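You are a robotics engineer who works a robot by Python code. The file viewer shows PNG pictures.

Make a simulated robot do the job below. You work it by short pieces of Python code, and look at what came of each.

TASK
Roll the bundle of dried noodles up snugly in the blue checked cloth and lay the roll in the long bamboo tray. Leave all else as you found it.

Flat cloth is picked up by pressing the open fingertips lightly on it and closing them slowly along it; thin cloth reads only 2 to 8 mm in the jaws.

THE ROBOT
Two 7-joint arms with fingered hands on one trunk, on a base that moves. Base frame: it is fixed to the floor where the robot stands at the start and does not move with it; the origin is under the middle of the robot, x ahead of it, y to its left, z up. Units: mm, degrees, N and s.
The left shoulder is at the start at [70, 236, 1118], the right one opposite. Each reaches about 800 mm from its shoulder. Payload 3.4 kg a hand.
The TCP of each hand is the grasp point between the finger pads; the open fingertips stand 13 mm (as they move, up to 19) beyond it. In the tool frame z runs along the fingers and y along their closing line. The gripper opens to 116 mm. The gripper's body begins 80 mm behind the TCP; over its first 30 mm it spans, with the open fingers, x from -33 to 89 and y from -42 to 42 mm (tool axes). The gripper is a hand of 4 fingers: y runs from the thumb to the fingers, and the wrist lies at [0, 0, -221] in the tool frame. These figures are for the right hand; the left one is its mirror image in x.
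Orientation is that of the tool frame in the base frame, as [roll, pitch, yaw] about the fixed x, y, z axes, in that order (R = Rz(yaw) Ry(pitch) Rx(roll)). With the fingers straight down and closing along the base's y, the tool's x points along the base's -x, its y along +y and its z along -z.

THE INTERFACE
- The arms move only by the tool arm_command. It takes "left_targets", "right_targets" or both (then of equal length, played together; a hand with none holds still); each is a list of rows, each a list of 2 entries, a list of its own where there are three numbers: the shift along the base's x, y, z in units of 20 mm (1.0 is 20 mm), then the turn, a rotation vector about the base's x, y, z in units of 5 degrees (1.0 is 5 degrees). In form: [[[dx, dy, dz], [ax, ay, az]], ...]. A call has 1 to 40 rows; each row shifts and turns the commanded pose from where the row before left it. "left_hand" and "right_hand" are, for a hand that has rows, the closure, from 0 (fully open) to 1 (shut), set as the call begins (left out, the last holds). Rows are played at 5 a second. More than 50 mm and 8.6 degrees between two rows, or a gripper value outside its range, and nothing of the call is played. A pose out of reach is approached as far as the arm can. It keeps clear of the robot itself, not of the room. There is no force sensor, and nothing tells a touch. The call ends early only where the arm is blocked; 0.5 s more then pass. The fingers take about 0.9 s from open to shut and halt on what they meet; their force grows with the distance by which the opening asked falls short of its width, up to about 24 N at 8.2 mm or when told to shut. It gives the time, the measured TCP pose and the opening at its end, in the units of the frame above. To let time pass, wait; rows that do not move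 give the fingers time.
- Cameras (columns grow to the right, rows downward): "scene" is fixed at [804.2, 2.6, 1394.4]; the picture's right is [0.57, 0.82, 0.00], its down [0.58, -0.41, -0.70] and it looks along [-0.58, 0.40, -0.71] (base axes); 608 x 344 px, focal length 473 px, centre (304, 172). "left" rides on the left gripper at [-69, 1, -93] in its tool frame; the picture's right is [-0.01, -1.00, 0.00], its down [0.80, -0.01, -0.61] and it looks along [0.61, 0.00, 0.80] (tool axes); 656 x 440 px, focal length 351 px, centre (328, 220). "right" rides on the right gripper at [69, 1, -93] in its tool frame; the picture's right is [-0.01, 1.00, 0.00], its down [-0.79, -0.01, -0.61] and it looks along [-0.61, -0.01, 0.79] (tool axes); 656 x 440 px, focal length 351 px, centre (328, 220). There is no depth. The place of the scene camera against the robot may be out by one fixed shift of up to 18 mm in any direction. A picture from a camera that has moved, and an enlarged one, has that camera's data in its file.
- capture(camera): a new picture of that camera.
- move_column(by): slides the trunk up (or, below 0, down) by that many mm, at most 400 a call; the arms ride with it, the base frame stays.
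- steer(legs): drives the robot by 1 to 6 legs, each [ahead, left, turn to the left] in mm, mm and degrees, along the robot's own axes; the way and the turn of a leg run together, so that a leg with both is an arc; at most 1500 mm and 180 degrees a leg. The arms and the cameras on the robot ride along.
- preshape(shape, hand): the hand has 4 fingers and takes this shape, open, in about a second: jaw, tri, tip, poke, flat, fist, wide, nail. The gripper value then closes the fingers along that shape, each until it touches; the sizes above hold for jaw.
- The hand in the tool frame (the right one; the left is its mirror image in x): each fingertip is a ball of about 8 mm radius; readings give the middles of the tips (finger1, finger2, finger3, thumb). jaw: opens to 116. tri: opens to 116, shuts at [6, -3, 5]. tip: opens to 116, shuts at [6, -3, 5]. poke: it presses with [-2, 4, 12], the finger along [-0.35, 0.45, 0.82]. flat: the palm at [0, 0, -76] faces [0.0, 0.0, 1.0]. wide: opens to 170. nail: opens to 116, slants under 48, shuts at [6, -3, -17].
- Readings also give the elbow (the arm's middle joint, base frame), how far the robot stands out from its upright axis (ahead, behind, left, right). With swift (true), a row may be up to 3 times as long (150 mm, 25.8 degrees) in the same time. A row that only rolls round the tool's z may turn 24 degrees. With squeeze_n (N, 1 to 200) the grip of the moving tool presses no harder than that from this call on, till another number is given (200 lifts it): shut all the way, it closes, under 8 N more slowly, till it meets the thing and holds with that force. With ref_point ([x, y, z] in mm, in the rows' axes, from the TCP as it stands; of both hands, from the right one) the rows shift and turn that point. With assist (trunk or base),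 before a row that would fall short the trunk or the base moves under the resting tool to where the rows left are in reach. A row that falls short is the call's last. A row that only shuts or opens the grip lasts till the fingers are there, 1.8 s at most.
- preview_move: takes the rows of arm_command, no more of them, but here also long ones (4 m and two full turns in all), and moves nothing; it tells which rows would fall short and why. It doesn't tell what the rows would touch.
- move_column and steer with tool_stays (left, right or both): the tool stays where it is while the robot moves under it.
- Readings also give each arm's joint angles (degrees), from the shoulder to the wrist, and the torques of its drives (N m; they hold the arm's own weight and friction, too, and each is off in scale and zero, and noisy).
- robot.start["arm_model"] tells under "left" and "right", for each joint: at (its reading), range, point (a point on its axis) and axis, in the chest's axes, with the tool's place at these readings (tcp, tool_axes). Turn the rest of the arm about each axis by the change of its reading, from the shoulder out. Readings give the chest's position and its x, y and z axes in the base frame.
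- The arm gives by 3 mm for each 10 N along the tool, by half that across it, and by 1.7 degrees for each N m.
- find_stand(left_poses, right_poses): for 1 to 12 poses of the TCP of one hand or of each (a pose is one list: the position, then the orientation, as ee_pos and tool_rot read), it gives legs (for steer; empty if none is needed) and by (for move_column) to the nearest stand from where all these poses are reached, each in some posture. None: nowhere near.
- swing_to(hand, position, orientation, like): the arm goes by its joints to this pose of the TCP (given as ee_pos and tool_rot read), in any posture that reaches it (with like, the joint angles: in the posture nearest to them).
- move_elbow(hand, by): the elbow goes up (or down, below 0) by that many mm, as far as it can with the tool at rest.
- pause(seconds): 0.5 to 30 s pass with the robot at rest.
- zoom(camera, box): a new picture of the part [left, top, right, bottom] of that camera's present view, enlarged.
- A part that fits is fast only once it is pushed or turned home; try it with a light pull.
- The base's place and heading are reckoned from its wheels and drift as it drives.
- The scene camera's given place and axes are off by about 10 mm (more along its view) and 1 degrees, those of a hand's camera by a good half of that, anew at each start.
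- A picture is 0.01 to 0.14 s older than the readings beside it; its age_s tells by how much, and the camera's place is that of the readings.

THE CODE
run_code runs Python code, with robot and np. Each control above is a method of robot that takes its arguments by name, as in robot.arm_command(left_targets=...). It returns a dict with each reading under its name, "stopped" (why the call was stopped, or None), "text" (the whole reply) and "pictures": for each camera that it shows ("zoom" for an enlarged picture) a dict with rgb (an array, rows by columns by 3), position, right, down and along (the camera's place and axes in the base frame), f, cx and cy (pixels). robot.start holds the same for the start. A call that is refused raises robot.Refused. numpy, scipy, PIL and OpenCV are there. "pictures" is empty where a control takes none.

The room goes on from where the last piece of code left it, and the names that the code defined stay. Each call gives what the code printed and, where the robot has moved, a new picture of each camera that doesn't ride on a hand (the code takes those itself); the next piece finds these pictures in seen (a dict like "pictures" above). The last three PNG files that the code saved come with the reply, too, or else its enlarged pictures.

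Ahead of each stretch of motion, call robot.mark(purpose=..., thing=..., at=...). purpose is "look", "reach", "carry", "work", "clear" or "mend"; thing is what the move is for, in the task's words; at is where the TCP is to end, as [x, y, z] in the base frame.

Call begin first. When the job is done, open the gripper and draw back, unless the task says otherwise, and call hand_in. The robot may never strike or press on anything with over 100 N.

Request:
begin()

```text
The code runs in /workdir/runs/start0.
clock: 0.0
left_ee_pos: [311.8, 436.6, 938.4]
left_tool_rot: [-179.9, -0.1, 180.0]
left_opening: 115.7
left_shape: jaw
left_fingertips: [[-18.6, 66.8, 5.2], [19.9, 65.7, 5.5], [19.0, -66.0, 4.9], [-18.6, -65.7, 4.6]]
left_joint angles: [-31.2, 66.7, 51.0, 126.0, 83.2, -115.4, 108.7]
left_joint torques: [3.58, 7.76, 5.11, 0.21, -0.02, 0.13, 0.13]
left_elbow: [40.0, 498.0, 1033.7]
right_ee_pos: [430.3, 59.9, 946.8]
right_tool_rot: [-179.9, -0.1, -179.9]
right_opening: 115.8
right_shape: jaw
right_fingertips: [[18.3, 65.9, 5.1], [-19.3, 65.7, 5.2], [-18.7, -66.7, 4.8], [18.2, -66.3, 4.5]]
right_joint angles: [72.2, -1.1, -61.5, 84.3, 67.2, -115.3, -14.3]
right_joint torques: [11.76, -1.03, 5.45, 1.18, 0.15, -0.02, -0.01]
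right_elbow: [333.4, -206.9, 1050.0]
trunk travel left (down, up): [-625.0, 315.0]
robot x, y, heading: [0.3, -0.1, -0.0]
stands out: [474.0, 263.0, 564.0, 297.0]
chest position: [3.2, 2.3, 1117.8]
chest axes: [[1.0, 0.0, -0.0021], [0.0, 1.0, -0.0018], [0.0021, 0.0018, 1.0]]
at 0 s; pictures: scene
```

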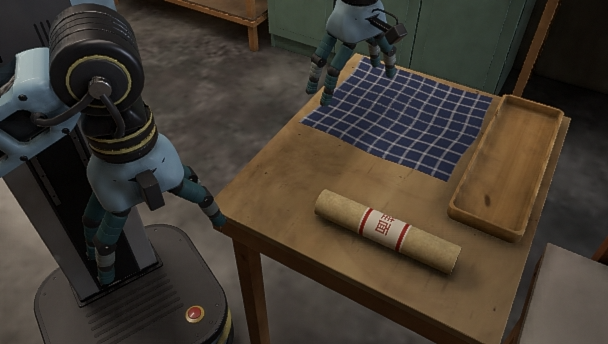

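```python
import numpy as np, json
from PIL import Image
print(robot.start.keys())
print(robot.start['arm_model'])
P={}
for c in ['scene','left','right']:
    r=robot.capture(camera=c)
    p=r['pictures'][c]; P[c]=p
    print(c,{k:v for k,v in p.items() if k!='rgb'})
    im=Image.fromarray(p['rgb']); im=im.resize((im.width*2,im.height*2),Image.LANCZOS); im.save(f'{c}0.png')
```

```text
dict_keys(['stopped', 'text', 'clock', 'left_ee_pos', 'left_tool_rot', 'left_opening', 'left_shape', 'left_fingertips', 'left_joint angles', 'left_joint torques', 'left_elbow', 'right_ee_pos', 'right_tool_rot', 'right_opening', 'right_shape', 'right_fingertips', 'right_joint angles', 'right_joint torques', 'right_elbow', 'trunk travel left (down, up)', 'robot x, y, heading', 'stands out', 'chest position', 'chest axes', 'pictures', 'arm_model'])
{'left': {'at': [-31.23, 66.7, 51.04, 125.96, 83.15, -115.38, 108.72], 'range': [[-66.0, 170.0], [-23.0, 147.0], [-147.0, 147.0], [2.0, 144.0], [-164.0, 164.0], [-115.0, 115.0], [-172.0, 172.0]], 'point': [[67.7, 167.2, 0.5], [67.7, 234.1, 0.7], [50.9, 309.5, -27.0], [37.8, 494.2, -83.3], [131.3, 492.4, -44.5], [307.6, 432.4, 44.4], [307.8, 432.5, -10.6]], 'axis': [[0.0, -1.0, -0.0018], [0.8562, 0.0009, -0.5167], [0.2044, -0.9191, 0.337], [0.3674, -0.247, -0.8966], [-0.8544, 0.2911, -0.4304], [-0.3209, -0.9471, -0.0035], [-0.003, -0.0027, 1.0]], 'slides': [False, False, False, False, False, False, False], 'tcp': [308.3, 433.0, -177.1], 'tool_axes': [[-1.0, -0.0001, -0.003], [-0.0001, 1.0, 0.0027], [0.003, 0.0027, -1.0]]}, 'right': {'at': [72.19, -1.1, -61.46, 84.34, 67.19, -115.28, -14.34], 'range': [[-66.0, 170.0], [-23.0, 147.0], [-147.0, 147.0], [2.0, 144.0], [-164.0, 164.0], [-115.0, 115.0], [-172.0, 172.0]], 'point': [[67.7, -171.2, -0.1], [67.7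, -238.1, -0.2], [145.8, -236.5, -25.1], [331.9, -207.6, -70.0], [380.3, -124.5, -38.3], [426.2, 56.1, 50.4], [426.4, 56.2, -4.6]], 'axis': [[0.0, -1.0, -0.0018], [-0.3038, 0.0017, -0.9527], [0.9526, 0.0197, -0.3037], [0.2756, -0.4792, 0.8333], [0.2224, 0.8752, 0.4297], [0.9689, -0.2475, 0.0026], [0.0032, 0.0022, -1.0]], 'slides': [False, False, False, False, False, False, False], 'tcp': [426.9, 56.6, -171.0], 'tool_axes': [[-1.0, -0.0002, -0.0032], [-0.0002, 1.0, 0.0022], [0.0032, 0.0022, -1.0]]}}
scene {'position': array([ 804.2,    2.6, 1394.4]), 'right': array([0.5725, 0.8199, 0.    ]), 'down': array([ 0.5832, -0.4072, -0.7029]), 'along': array([-0.5763,  0.4024, -0.7113]), 'f': 472.6, 'cx': 304.0, 'cy': 172.0, 'age_s': 0.112}
left {'position': array([ 379.5,  436.4, 1031.5]), 'right': array([ 0.0074, -1.    ,  0.0018]), 'down': array([-0.7937, -0.0048,  0.6083]), 'along': array([-0.6082, -0.006 , -0.7937]), 'f': 351.4, 'cx': 328.0, 'cy': 220.0, 'age_s': 0.114}
right {'position': array([ 361.9,   61.2, 1037.7]), 'right': array([ 0.0089,  1.    , -0.001 ]), 'down': array([ 0.7952, -0.0066,  0.6063]), 'along': array([ 0.6063, -0.0062, -0.7952]), 'f': 351.4, 'cx': 328.0, 'cy': 220.0, 'age_s': 0.128}
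at 0 s; pictures: scene0.png, left0.png, right0.png
```

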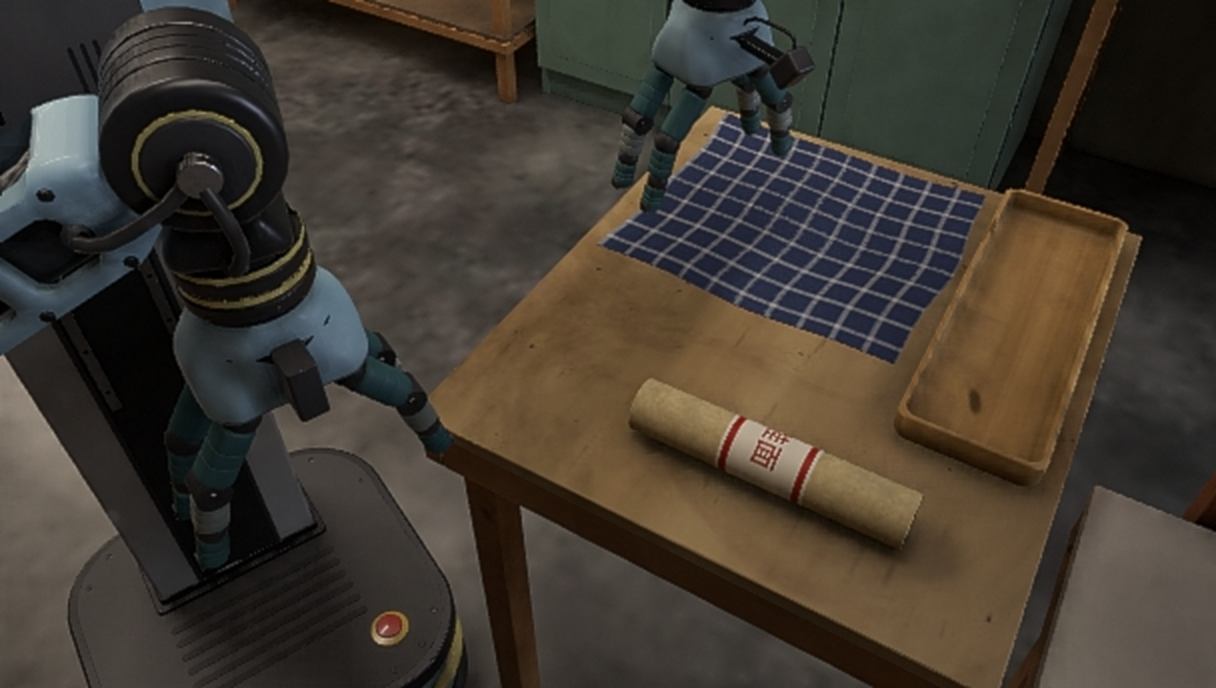

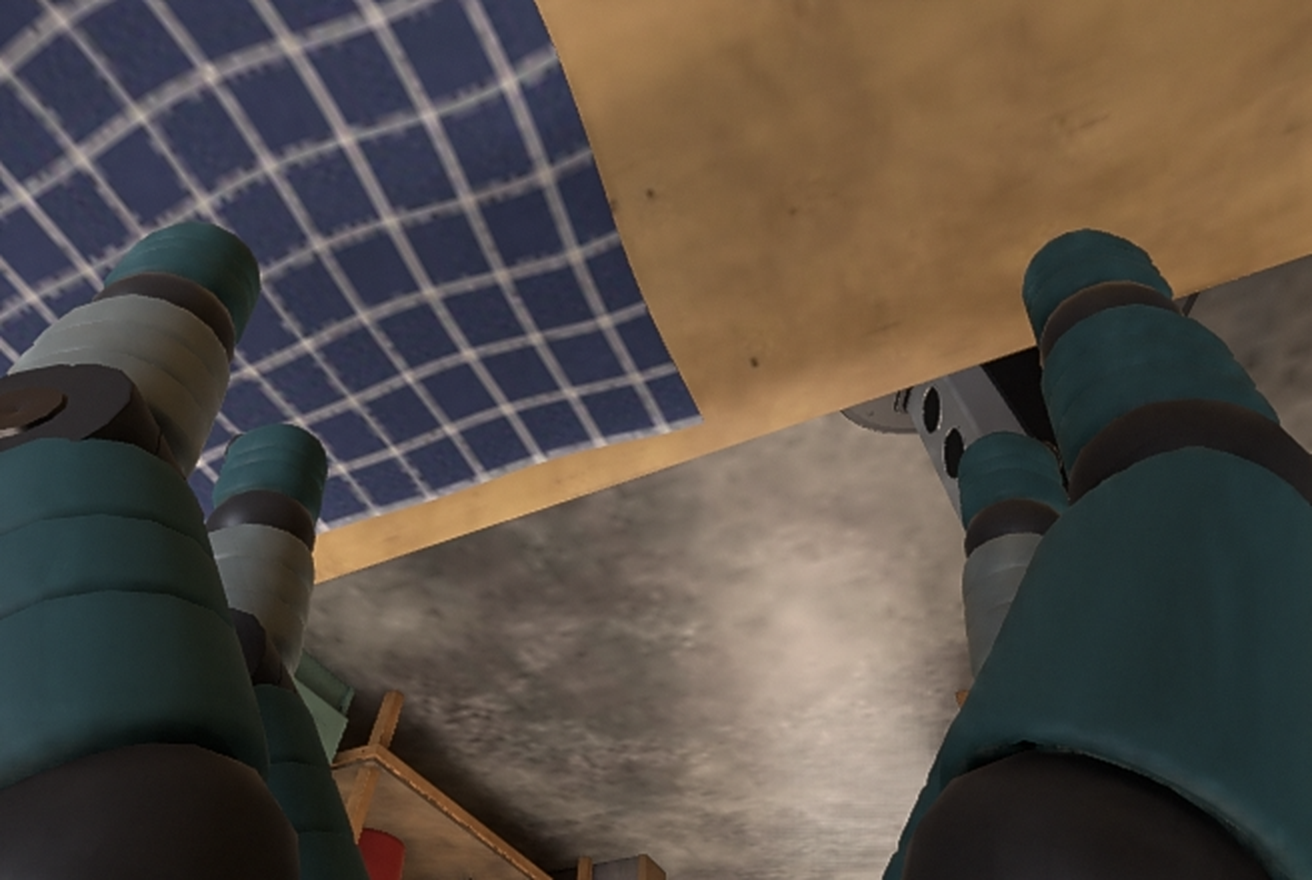

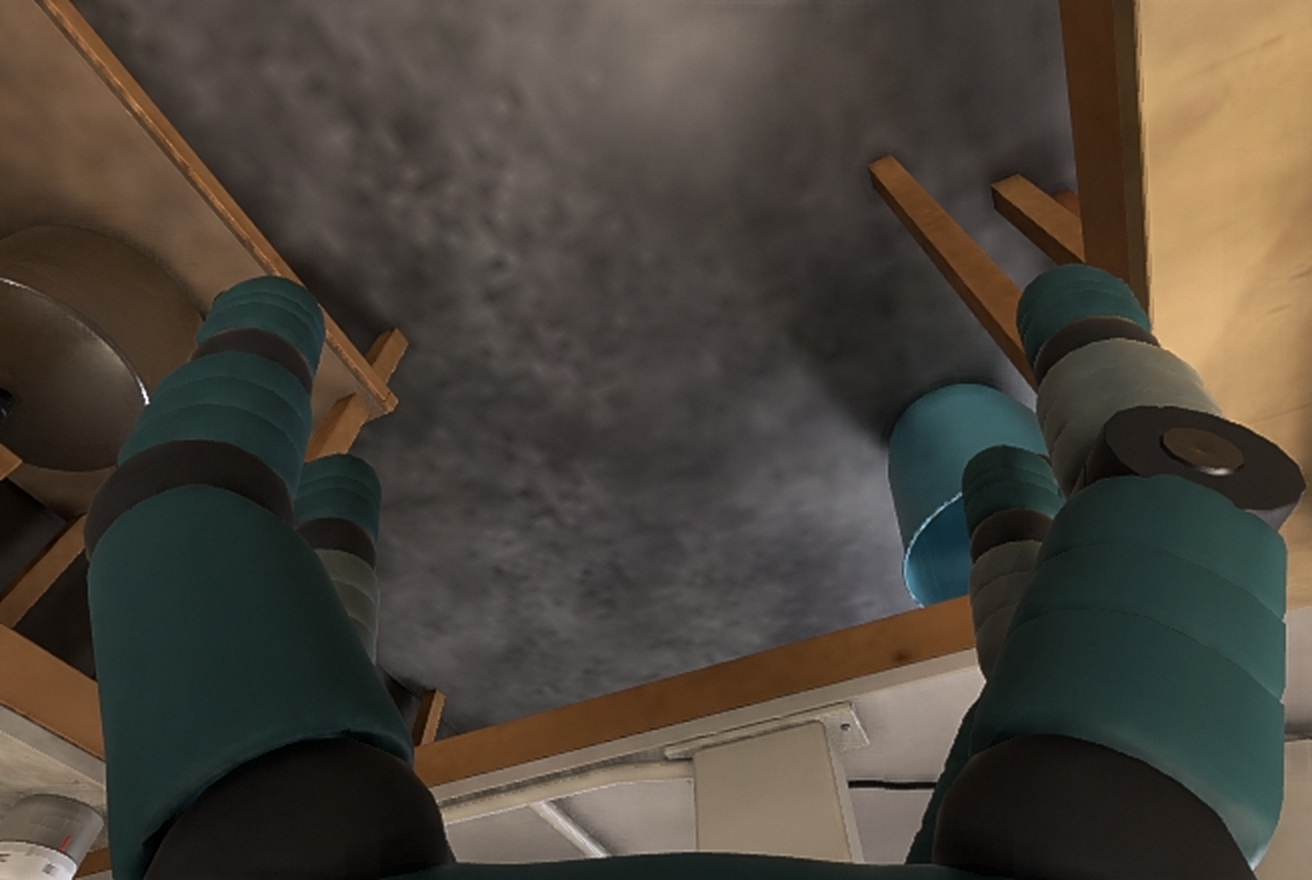

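```python
def ray(p,u,v):
    d=np.array(p['along'])+np.array(p['right'])*(u-p['cx'])/p['f']+np.array(p['down'])*(v-p['cy'])/p['f']
    return np.array(p['position'],float),d/np.linalg.norm(d)
def onz(p,u,v,z):
    o,d=ray(p,u,v); return o+d*(z-o[2])/d[2]
def tri(*obs):
    A=np.zeros((3,3));b=np.zeros(3);rs=[]
    for p,u,v in obs:
        o,d=ray(p,u,v);M=np.eye(3)-np.outer(d,d);A+=M;b+=M@o;rs.append((o,M))
    x=np.linalg.solve(A,b);return x,[round(float(np.linalg.norm(M@(x-o))),1) for o,M in rs]
def proj(p,X):
    d=np.array(X,float)-p['position'];z=d@p['along']
    return np.array([p['cx']+p['f']*(d@p['right'])/z,p['cy']+p['f']*(d@p['down'])/z])
np.set_printoptions(precision=1,suppress=True)
print(tri((P['scene'],299,121.5),(P['left'],351,209)))
Z={}
for i,b in enumerate([[280,40,510,195],[290,160,480,290],[420,80,600,260]]):
    r=robot.zoom(camera='scene',box=b);p=r['pictures']['zoom'];Z[i]=p
    print(p['rgb'].shape,{k:v for k,v in p.items() if k!='rgb'})
    Image.fromarray(p['rgb']).save(f'z{i}.png')
```

```text
(array([203.9, 413.9, 795.2]), [5.2, 5.2])
(344, 608, 3) {'position': array([ 804.2,    2.6, 1394.4]), 'right': array([0.6, 0.8, 0. ]), 'down': array([ 0.6, -0.4, -0.7]), 'along': array([-0.6,  0.4, -0.7]), 'f': 1048.8, 'cx': 102.0, 'cy': 293.0, 'age_s': 0.112}
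(344, 608, 3) {'position': array([ 804.2,    2.6, 1394.4]), 'right': array([0.6, 0.8, 0. ]), 'down': array([ 0.6, -0.4, -0.7]), 'along': array([-0.6,  0.4, -0.7]), 'f': 1250.5, 'cx': 89.7, 'cy': 31.8, 'age_s': 0.112}
(344, 608, 3) {'position': array([ 804.2,    2.6, 1394.4]), 'right': array([0.6, 0.8, 0. ]), 'down': array([ 0.6, -0.4, -0.7]), 'along': array([-0.6,  0.4, -0.7]), 'f': 903.1, 'cx': 27.0, 'cy': 175.8, 'age_s': 0.112}
at 0 s; pictures: z0.png, z1.png, z2.png
```

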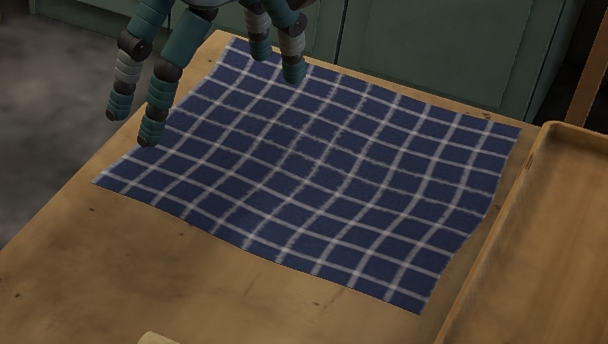

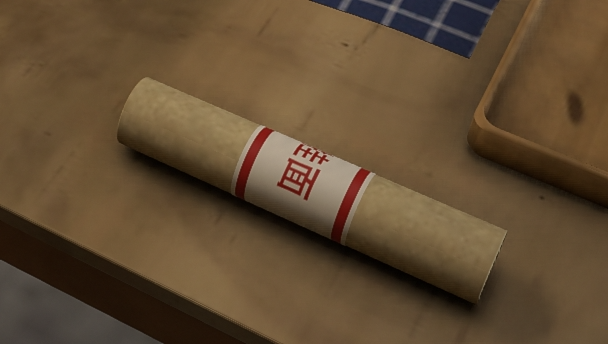

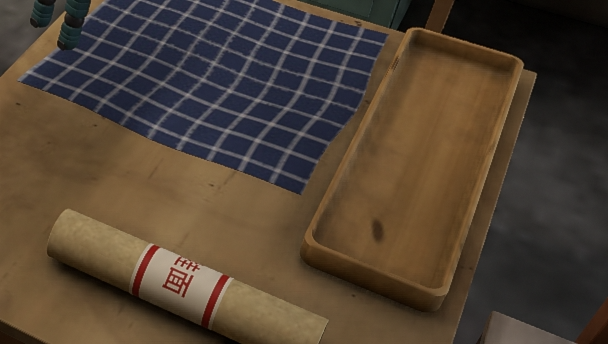

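```python
import cv2
def ortho(p,z,x0=50,x1=800,y0=100,y1=950,s=1.2,grid=True):
    # image: up = +x, left = +y
    H=int((x1-x0)*s);W=int((y1-y0)*s)
    ys=y1-np.arange(W)/s; xs=x1-np.arange(H)/s
    Y,X=np.meshgrid(ys,xs)
    D=np.stack([X,Y,np.full_like(X,z)],-1)-p['position']
    zz=D@p['along']
    u=p['cx']+p['f']*(D@p['right'])/zz; v=p['cy']+p['f']*(D@p['down'])/zz
    u[zz<=0]=-10
    im=cv2.remap(np.ascontiguousarray(p['rgb']),(u-.5).astype('f4'),(v-.5).astype('f4'),cv2.INTER_CUBIC)
    if grid:
        for x in range(int(np.ceil(x0/50)*50),int(x1),50):
            r=int((x1-x)*s);cv2.line(im,(0,r),(12 if x%100 else W,r),(0,255,0),1);cv2.putText(im,str(x),(14,r-2),0,.4,(255,255,0),1)
        for y in range(int(np.ceil(y0/50)*50),int(y1),50):
            c=int((y1-y)*s);cv2.line(im,(c,0),(c,12 if y%100 else H),(0,255,0),1);cv2.putText(im,str(y),(c+2,22),0,.4,(255,255,0),1)
    return im
Image.fromarray(ortho(P['scene'],795,x0=-50,y0=50)).save('o1.png')
Image.fromarray(ortho(P['left'],795,x0=-50,y0=50)).save('o2.png')
r=robot.zoom(camera='scene',box=[285,10,415,120]);p=r['pictures']['zoom'];Z[3]=p
Image.fromarray(p['rgb']).resize((1216,688),Image.LANCZOS).save('z3.png')
print(p['f'],p['cx'],p['cy'],p['rgb'].shape)
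```

```text
1477.8 160.1 506.6 (344, 608, 3)
at 0 s; pictures: o1.png, o2.png, z3.png
```

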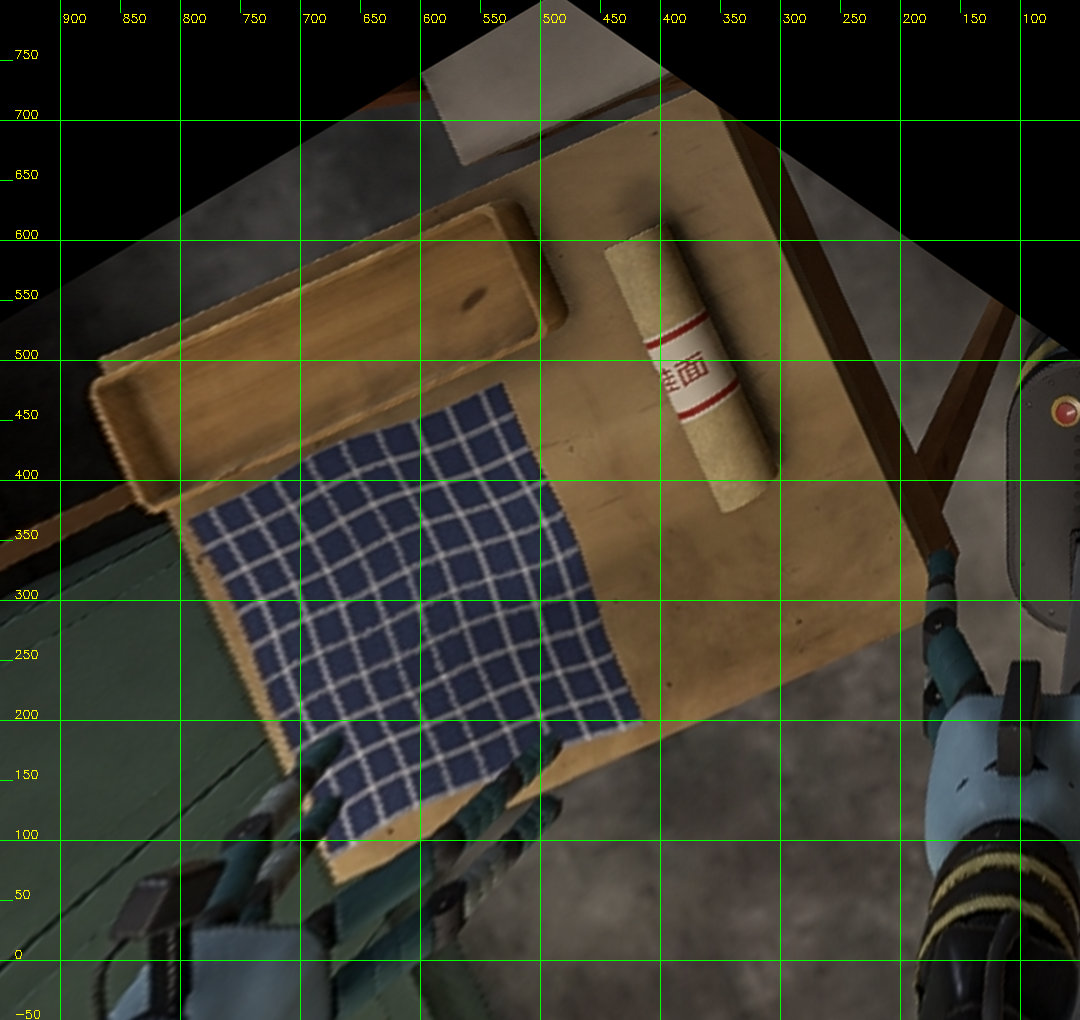

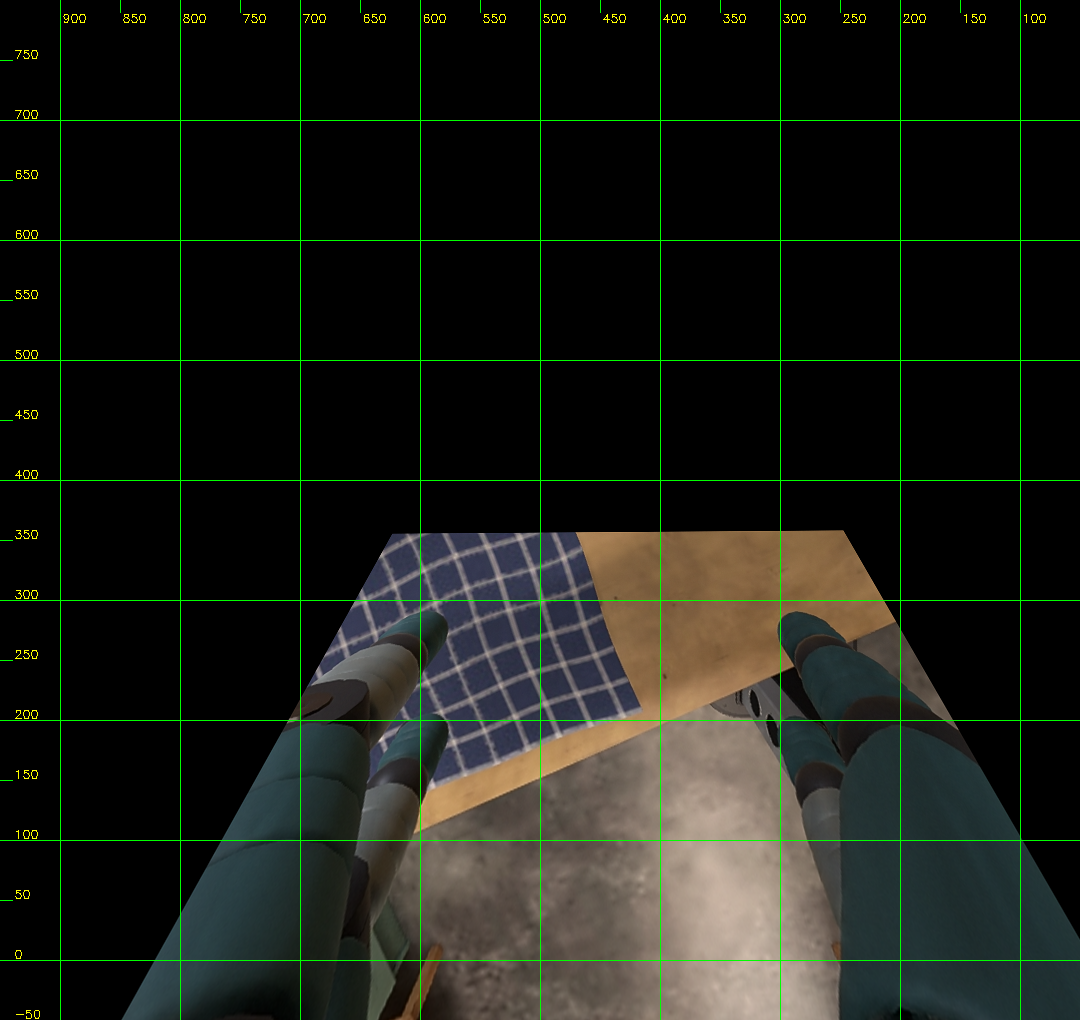

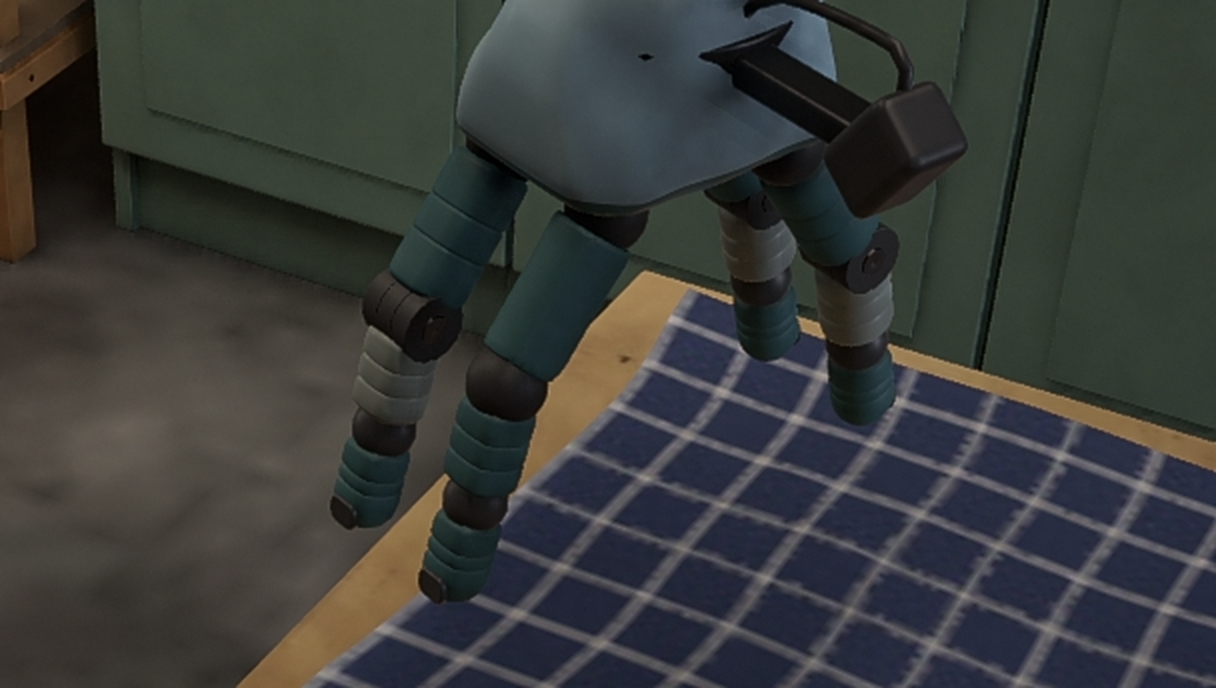

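```python
Image.fromarray(ortho(P['scene'],0,x0=-1000,x1=800,y0=-400,y1=1700,s=0.5)).save('o1.png')
Image.fromarray(ortho(P['left'],0,x0=-1200,x1=600,y0=-500,y1=1600,s=0.5)).save('o2.png')
r=robot.zoom(camera='scene',box=[0,170,310,344]);p=r['pictures']['zoom']
Image.fromarray(np.clip(p['rgb']*2.0,0,255).astype('u1')).resize((1216,688),Image.LANCZOS).save('z3.png')
# fingertips in the scene camera
from scipy.spatial.transform import Rotation as Rot
def RR(rpy): return Rot.from_euler('xyz',rpy,degrees=True).as_matrix()
s=robot.start
for t in s['left_fingertips']:
    X=np.array(s['left_ee_pos'])+RR(s['left_tool_rot'])@np.array(t); print(X,proj(Z[3],X)*2)
for t in s['right_fingertips']:
    X=np.array(s['right_ee_pos'])+RR(s['right_tool_rot'])@np.array(t); print(X,proj(P['scene'],X)*2)
```

```text
[330.4 503.4 933.1] [833.2 438.9]
[291.9 502.3 932.8] [737.4 375.9]
[292.8 370.6 933.6] [354.5 536.7]
[330.4 370.9 933.9] [441.4 608.3]
[411.9 125.8 941.6] [412.5 406.2]
[449.5 125.6 941.5] [440.3 444.7]
[449.1  -6.8 942.1] [226.4 551.4]
[412.2  -6.4 942.4] [205.  505.2]
at 0 s; pictures: o1.png, o2.png, z3.png
```

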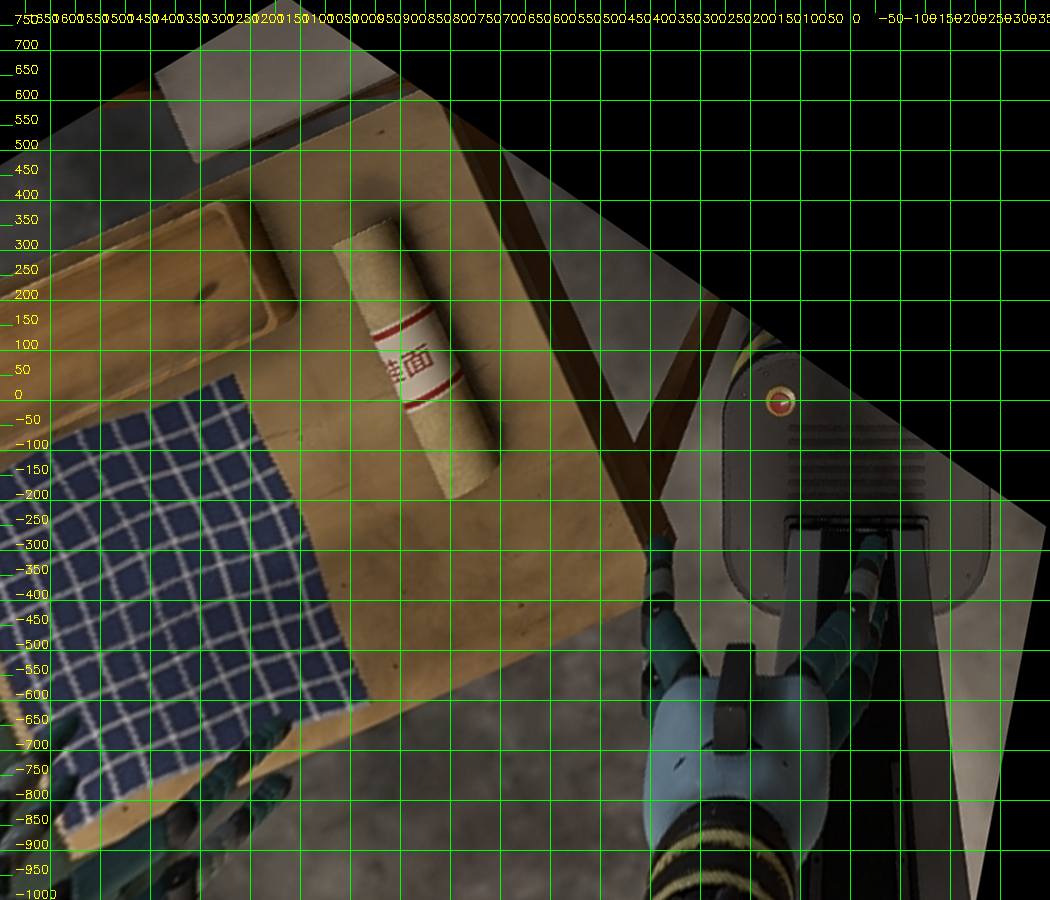

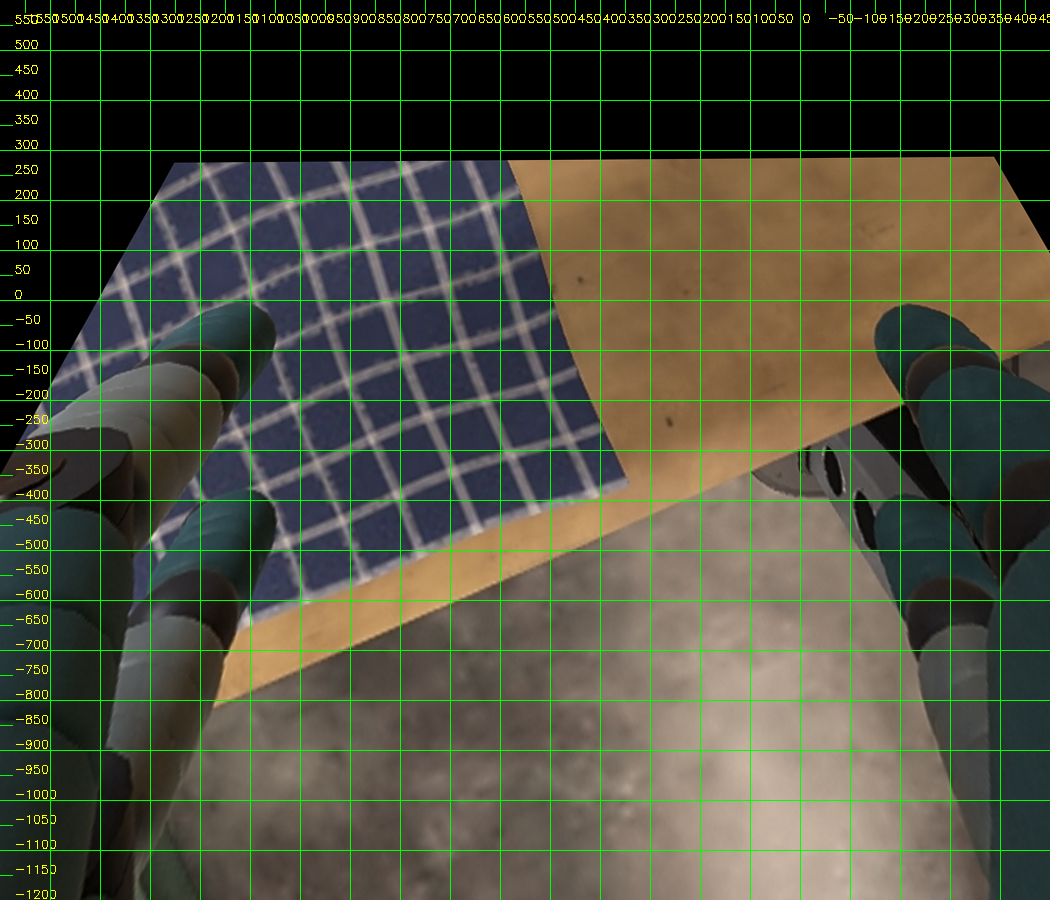

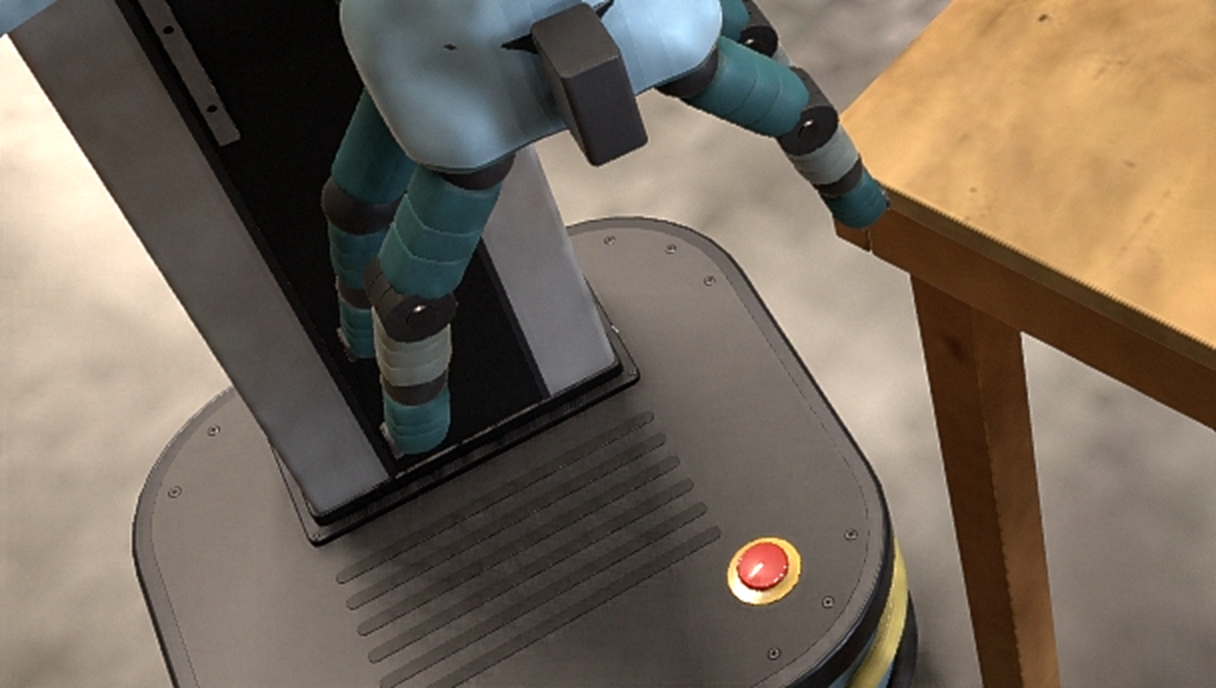

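```python
from scipy.optimize import least_squares
AM=robot.start['arm_model']
def fk(h,q,full=False):
    m=AM[h];R=np.eye(3);t=np.zeros(3);pts=[]
    for i in range(7):
        ax=np.array(m['axis'][i]);ax=ax/np.linalg.norm(ax);p=np.array(m['point'][i])
        pts.append(R@p+t)
        Ri=Rot.from_rotvec(ax*np.radians(q[i]-m['at'][i])).as_matrix()
        t=t+R@(p-Ri@p);R=R@Ri
    out=(R@np.array(m['tcp'])+t,R@np.array(m['tool_axes']).T)
    return out+(pts,) if full else out
def ik(h,p,R,q0,w=0.03):
    rg=np.array(AM[h]['range']);q0=np.clip(q0,rg[:,0]+.1,rg[:,1]-.1)
    mid=rg.mean(1);half=(rg[:,1]-rg[:,0])/2
    def f(q):
        pp,Rr=fk(h,q)
        return np.r_[pp-p,Rot.from_matrix(Rr@R.T).as_rotvec()*300,w*(q-q0)*0.3,1.0*((q-mid)/half)**5]
    s=least_squares(f,q0,bounds=(rg[:,0],rg[:,1]),max_nfev=60)
    return s.x,np.linalg.norm(s.fun[:6])
def Rt(yaw,tilt=0):
    # local frame (a,b,z). yaw 0: tool x=-a,y=+b. tilt>0: roll forward (about +b)
    R0=np.array([[-1,0,0],[0,1,0],[0,0,-1.]])
    return Rot.from_euler('y',tilt,degrees=True).as_matrix()@Rot.from_euler('z',yaw,degrees=True).as_matrix()@R0
for ra,rb in [(-30,400),(0,380)]:
  for ch in [1250,1320,1400]:
    print('stand',ra,rb,ch)
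    for h,yaw,b in [('left',-90,520),('right',90,360)]:
        q=np.array(AM[h]['at'])
        for a,z,tilt in [(480,900,0),(370,808,0),(480,825,-35),(520,825,35),(600,825,35),(735,830,0)]:
            q,e=ik(h,np.array([a-ra,b-rb,z-ch]),Rt(yaw,tilt),q)
            print(' ',h,a,tilt,q.round(),round(e,1))
    q,e=ik('right',np.array([602-ra,141-rb,820-ch]),Rt(0),np.array(AM['right']['at']));print('  pick',q.round(),round(e,1))
```

```text
stand -30 400 1250
  left 480 0 [-66. 147.  42. 102. 105. -47.  56.] 71.3
  left 370 0 [-66. 147.  29. 119.  86. -34.  77.] 88.4
  left 480 -35 [-66. 147.  28. 118.  31. -36. 119.] 101.2
  left 520 35 [-66. 147.  34.  92. 135. -58.  31.] 206.7
  left 600 35 [-66. 147.  36.  87. 135. -58.  28.] 253.2
  left 735 0 [-66. 147.  36.  85. 115. -35.  36.] 257.4
  right 480 0 [  69.   14.  -84.   72.   71.  -85. -123.] 0.0
  right 370 0 [  59.   22.  -93.   91.   60.  -77. -106.] 0.0
  right 480 -35 [ 57.  22. -96.  91.  21. -69. -92.] 0.0
  right 520 35 [  69.  -11.  -91.   11.   96.  -93. -157.] 85.3
  right 600 35 [  71.   -9.  -89.   11.   93.  -89. -159.] 143.5
  right 735 0 [  72.   -9.  -88.   11.   80.  -59. -158.] 142.4
  pick [ 66.   7. -56.  11.  55. -71. -87.] 18.3
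stand -30 400 1320
  left 480 0 [-66. 147.  34. 105. 102. -37.  58.] 110.7
  left 370 0 [-66. 147.  23. 119.  80. -26.  80.] 141.3
  left 480 -35 [-66. 147.  22. 118.  24. -31. 125.] 154.9
  left 520 35 [-66. 147.  29.  96. 135. -49.  30.] 245.6
  left 600 35 [-66. 147.  31.  91. 135. -50.  27.] 288.9
  left 735 0 [-66. 147.  31.  89. 114. -29.  37.] 294.8
  right 480 0 [  63.   10.  -85.   62.   66.  -78. -127.] 0.0
  right 370 0 [  50.   17.  -92.   78.   54.  -70. -112.] 0.0
  right 480 -35 [ 48.  17. -94.  77.  14. -60. -93.] 0.0
  right 520 35 [  62.  -10.  -88.   11.   89.  -85. -158.] 107.5
  right 600 35 [  65.   -9.  -83.   11.   84.  -82. -160.] 163.5
  right 735 0 [  66.   -9.  -82.   11.   71.  -53. -158.] 162.8
  pick [ 59.   7. -52.  11.  51. -62. -87.] 41.8
stand -30 400 1400
  left 480 0 [-66. 147.  27. 108.  97. -28.  61.] 165.1
  left 370 0 [-66. 147.  17. 119.  74. -20.  83.] 207.3
  left 480 -35 [-66. 147.  17. 117.  17. -27. 131.] 220.7
  left 520 35 [-66. 147.  24.  99. 134. -41.  29.] 296.6
  left 600 35 [-66. 147.  26.  94. 135. -42.  27.] 336.5
  left 735 0 [-66. 147.  27.  92. 112. -24.  40.] 344.2
  right 480 0 [  56.    1.  -85.   42.   63.  -68. -135.] 0.0
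  right 370 0 [  43.    8.  -92.   56.   52.  -60. -120.] 0.0
  right 480 -35 [ 40.   7. -93.  53.   7. -47. -92.] 0.0
  right 520 35 [  53.  -10.  -57.   11.   56.  -79. -160.] 138.9
  right 600 35 [  56.   -9.  -55.   11.   54.  -76. -161.] 192.5
  right 735 0 [  57.   -9.  -56.   11.   44.  -48. -159.] 193.0
  pick [ 52.   7. -53.  11.  50. -52. -87.] 76.7
stand 0 380 1250
  left 480 0 [-66. 147.  40. 105. 104. -47.  58.] 46.8
  left 370 0 [-66. 147.  27. 122.  81. -33.  82.] 71.5
  left 480 -35 [-66. 147.  25. 122.  26. -38. 124.] 84.8
  left 520 35 [-66. 147.  33.  93. 135. -58.  30.] 183.1
  left 600 35 [-66. 147.  34.  88. 135. -58.  27.] 228.5
  left 735 0 [-66. 147.  35.  86. 116. -35.  35.] 230.0
  right 480 0 [  69.   15.  -86.   78.   71.  -85. -116.] 0.0
  right 370 0 [  58.   20.  -95.   95.   59.  -78. -100.] 0.0
  right 480 -35 [ 57.  20. -99.  95.  20. -73. -87.] 0.0
  right 520 35 [  68.  -13.  -92.   11.   96.  -94. -155.] 68.9
  right 600 35 [  70.  -11.  -90.   11.   94.  -90. -157.] 126.1
  right 735 0 [  72.  -11.  -89.   11.   80.  -61. -156.] 124.0
  pick [ 63.  14. -67.  28.  63. -74. -77.] 0.0
stand 0 380 1320
  left 480 0 [-66. 147.  32. 107. 100. -36.  60.] 88.2
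  left 370 0 [-66. 147.  20. 121.  75. -25.  85.] 126.3
  left 480 -35 [-66. 147.  19. 120.  19. -33. 130.] 139.8
  left 520 35 [-66. 147.  27.  97. 135. -49.  29.] 223.6
  left 600 35 [-66. 147.  29.  91. 135. -50.  27.] 265.6
  left 735 0 [-66. 147.  30.  89. 115. -29.  37.] 268.8
  right 480 0 [  62.   11.  -87.   70.   65.  -79. -120.] 0.0
  right 370 0 [  49.   16.  -94.   82.   52.  -72. -106.] 0.0
  right 480 -35 [ 47.  15. -96.  81.  11. -65. -89.] 0.0
  right 520 35 [  61.  -12.  -86.   11.   88.  -86. -156.] 91.8
  right 600 35 [  64.  -11.  -82.   11.   84.  -83. -158.] 146.7
  right 735 0 [  65.  -11.  -82.   11.   70.  -55. -156.] 144.6
  pick [ 59.   5. -57.  11.  55. -63. -85.] 19.1
stand 0 380 1400
  left 480 0 [-66. 147.  24. 110.  94. -27.  63.] 145.0
  left 370 0 [-66. 147.  14. 121.  68. -19.  88.] 194.3
  left 480 -35 [-66. 147.  15. 119.  13. -28. 135.] 207.0
  left 520 35 [-66. 147.  22. 100. 134. -41.  28.] 276.5
  left 600 35 [-66. 147.  24.  95. 135. -42.  26.] 314.8
  left 735 0 [-66. 147.  25.  92. 112. -23.  39.] 319.9
  right 480 0 [  55.    4.  -88.   52.   61.  -69. -127.] 0.0
  right 370 0 [  41.    8.  -94.   61.   48.  -61. -114.] 0.0
  right 480 -35 [ 39.   6. -95.  58.   4. -51. -88.] 0.0
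  right 520 35 [  52.  -12.  -55.   11.   53.  -80. -158.] 124.0
  right 600 35 [  55.  -11.  -54.   11.   53.  -77. -160.] 176.4
  right 735 0 [  56.  -11.  -56.   11.   43.  -49. -157.] 175.2
  pick [ 51.   5. -53.  11.  50. -53. -85.] 54.8
at 0 s; pictures: none, as the robot has not moved
```

```python
def zoom(cam,box,name=None,up=2,marks=None,gain=1.0):
    p=robot.zoom(camera=cam,box=box)['pictures']['zoom']
    im=cv2.resize(np.clip(p['rgb']*gain,0,255).astype('u1'),None,fx=up,fy=up,interpolation=cv2.INTER_CUBIC)
    if marks is not None:
        for X in marks:
            uv=proj(p,X)*up; d=(np.array(X)-p['position'])@p['along']
            cv2.circle(im,(int(uv[0]),int(uv[1])),int(8*p['f']*up/d),(255,0,0),1)
    if name: Image.fromarray(im).save(name)
    return p
def tips(s,h): return [np.array(s[h+'_ee_pos'])+RR(s[h+'_tool_rot'])@np.array(t) for t in s[h+'_fingertips']]
Z[4]=zoom('scene',[70,180,250,295],'z1.png',marks=tips(s,'right'),gain=1.8)
Z[5]=zoom('scene',[290,45,410,115],'z2.png',marks=tips(s,'left'),gain=1.8)
Z[6]=zoom('left',[0,0,656,440],'z3.png',marks=tips(s,'left'),gain=1.3)
```

```text
at 0 s; pictures: z1.png, z2.png, z3.png
```

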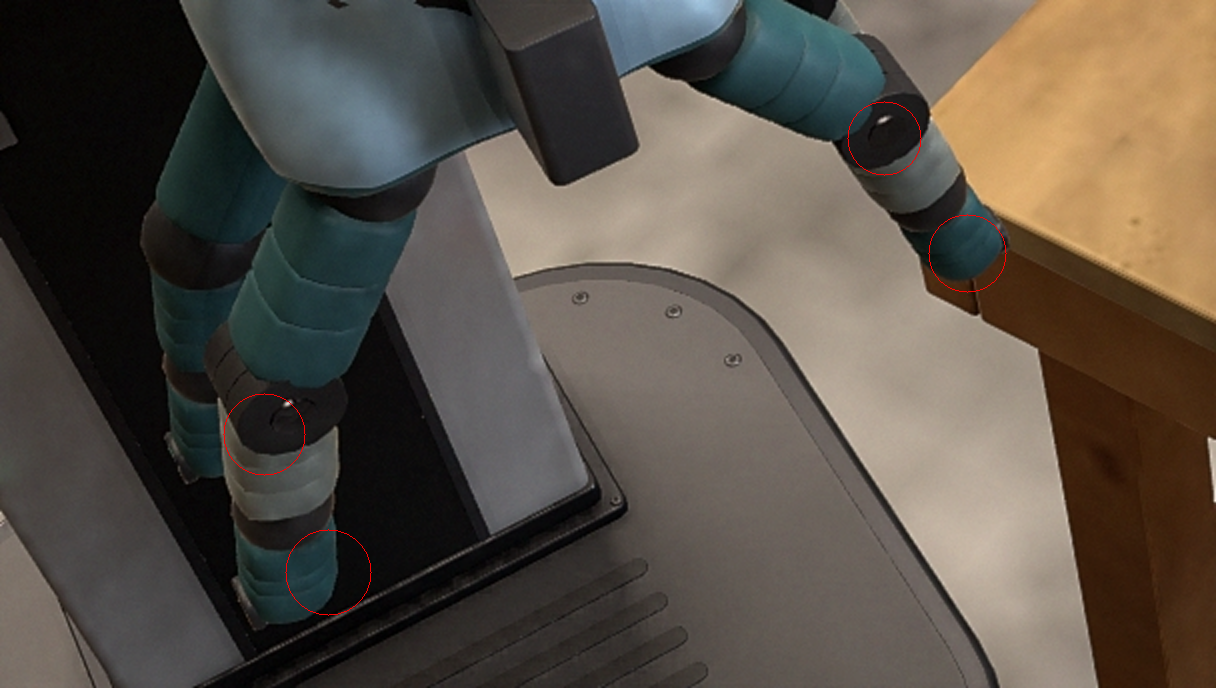

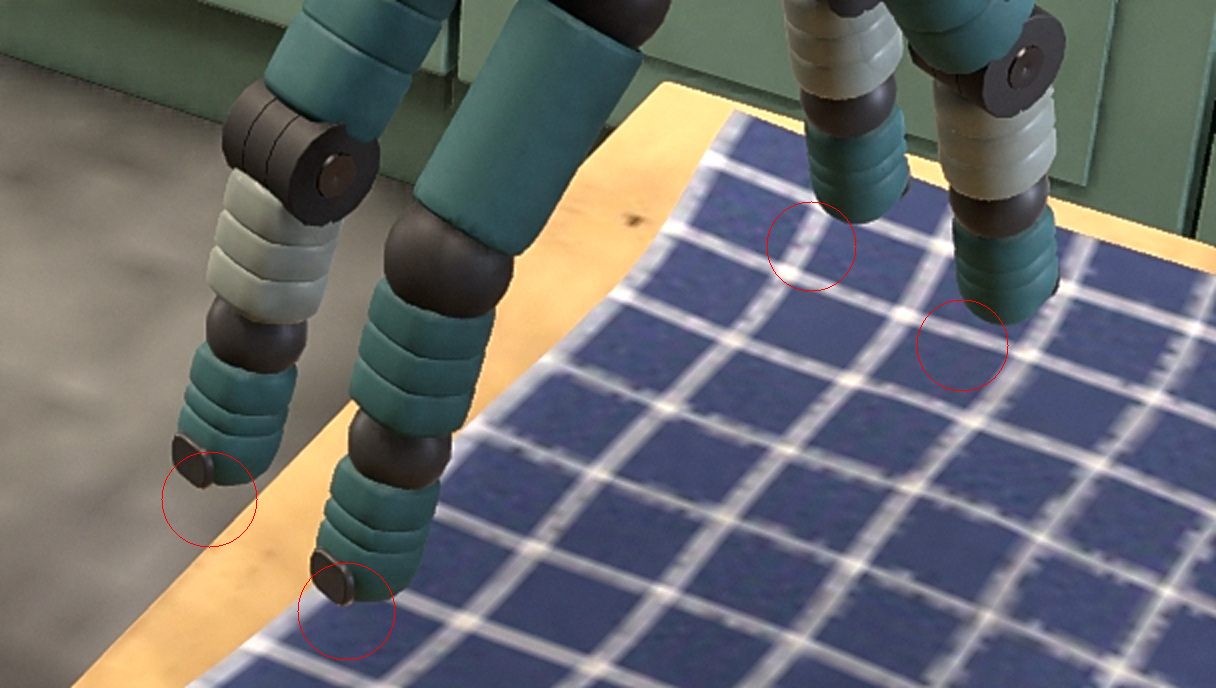

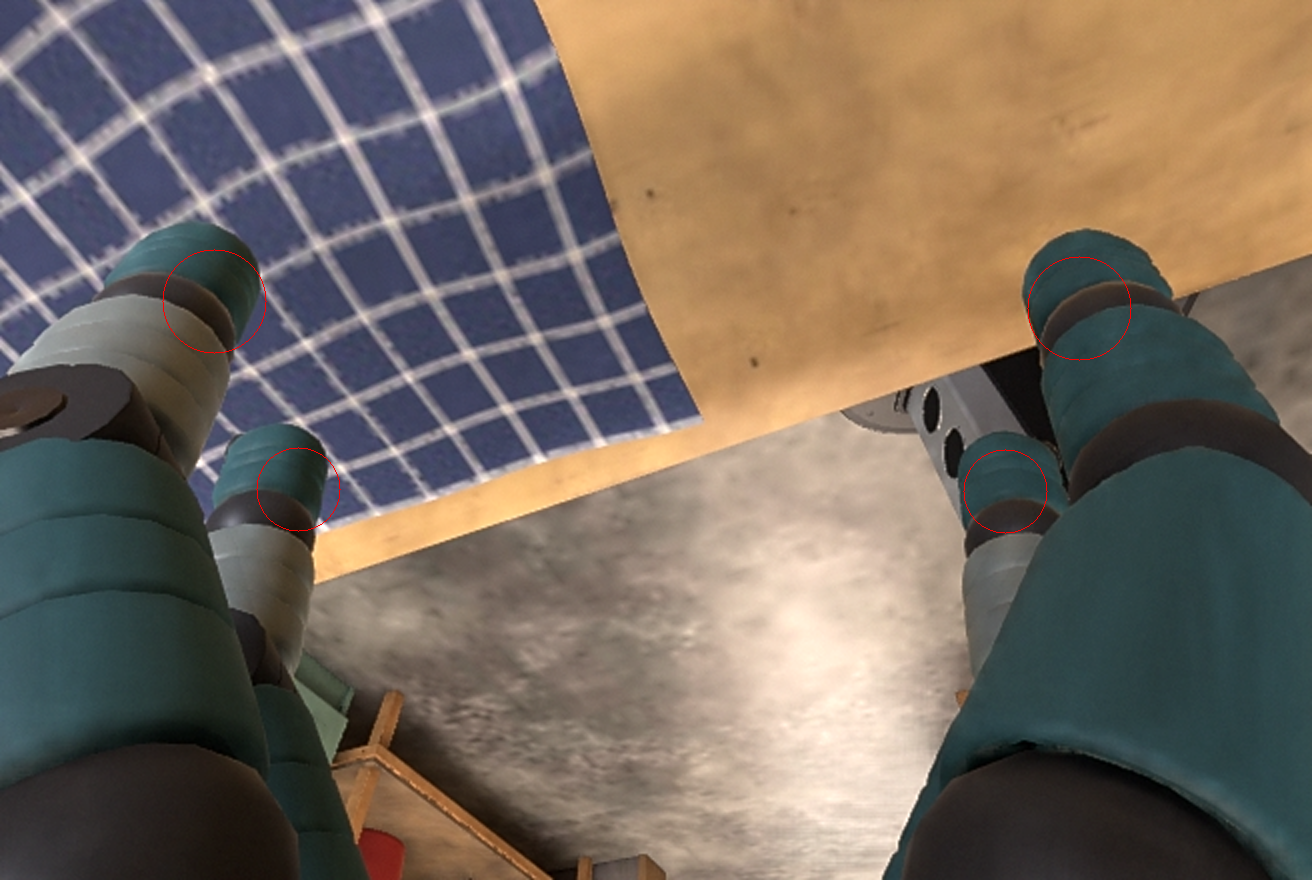

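```python
def corr(p,c):
    A=np.stack([p['right'],p['down'],p['along']],1)
    A2=A@Rot.from_rotvec(np.radians(c[3:])).as_matrix()
    q=dict(p);q['position']=np.array(p['position'])+A@c[:3];q['right'],q['down'],q['along']=A2.T
    return q
TL,TR=tips(s,'left'),tips(s,'right')
obs=[(Z[5],TL[0],(1003,278)),(Z[5],TL[1],(857,178)),(Z[5],TL[2],(227,440)),(Z[5],TL[3],(367,556)),
     (Z[4],TR[1],(962,240)),(Z[4],TR[2],(286,578)),(Z[4],TR[3],(210,438))]
def f(c): return np.r_[np.concatenate([(proj(corr(p,c),X)-np.array(uv)/2)/p['f']*700/1.5 for p,X,uv in obs]),c[:3]/12,c[3:]/1]
sol=least_squares(f,np.zeros(6));cS=sol.x;print(cS,sol.fun)
Sc=corr(P['scene'],cS)
print(tri((Sc,299,121.5),(P['left'],351,209)))
th=np.radians(23.5);A_=np.array([np.cos(th),np.sin(th),0]);B_=np.array([-np.sin(th),np.cos(th),0])
ab=lambda X: np.array([X@A_,X@B_,X[2]])
for n,uv in dict(cabL=(272,46),cabR=(490,100),shelf=(255,50),post=(515,95)).items(): print(n,ab(onz(Sc,*uv,0)))
for z in (785,795,805):
  print(z,[ab(onz(Sc,*uv,z))[:2] for uv in [(215,197),(356,53),(570.5,118.5),(299,121.5),(362,56.5),(493,97),(447.5,181.5)]],ab(onz(P['left'],351,209,z)))
print('left cam shelf',ab(onz(P['left'],197,347,0)))
```

```text
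[-2.7  4.2 27.1 -0.1 -0.   0.1] [ 0.3  0.2 -0.8  0.1  0.1 -0.2  0.3 -0.3 -0.7  0.5 -0.5  0.3  1.2 -0.6
 -0.2  0.4  2.3 -0.1 -0.   0.1]
(array([197.3, 413.5, 782.1]), [2.8, 2.8])
cabL [-642.4 1586.7    0. ]
cabR [ 526.9 1723.     0. ]
shelf [-698.3 1503.9    0. ]
post [ 618.8 1826.     0. ]
785 [array([329.3,  60.1]), array([325.3, 579.8]), array([793.7, 584.7]), array([344.3, 299.4]), array([343.9, 573.5]), array([644.2, 575.6]), array([646. , 295.2])] [351.3 299.5 785. ]
795 [array([336.1,  53.9]), array([332.1, 564.7]), array([792.5, 569.5]), array([350.8, 289.1]), array([350.4, 558.6]), array([645.6, 560.6]), array([647.4, 284.9])] [358.2 297.5 795. ]
805 [array([342.9,  47.6]), array([339. , 549.6]), array([791.4, 554.4]), array([357.4, 278.8]), array([356.9, 543.6]), array([647.1, 545.6]), array([648.8, 274.7])] [365.1 295.4 805. ]
left cam shelf [-694.8 1492.7    0. ]
at 0 s; pictures: none, as the robot has not moved
```

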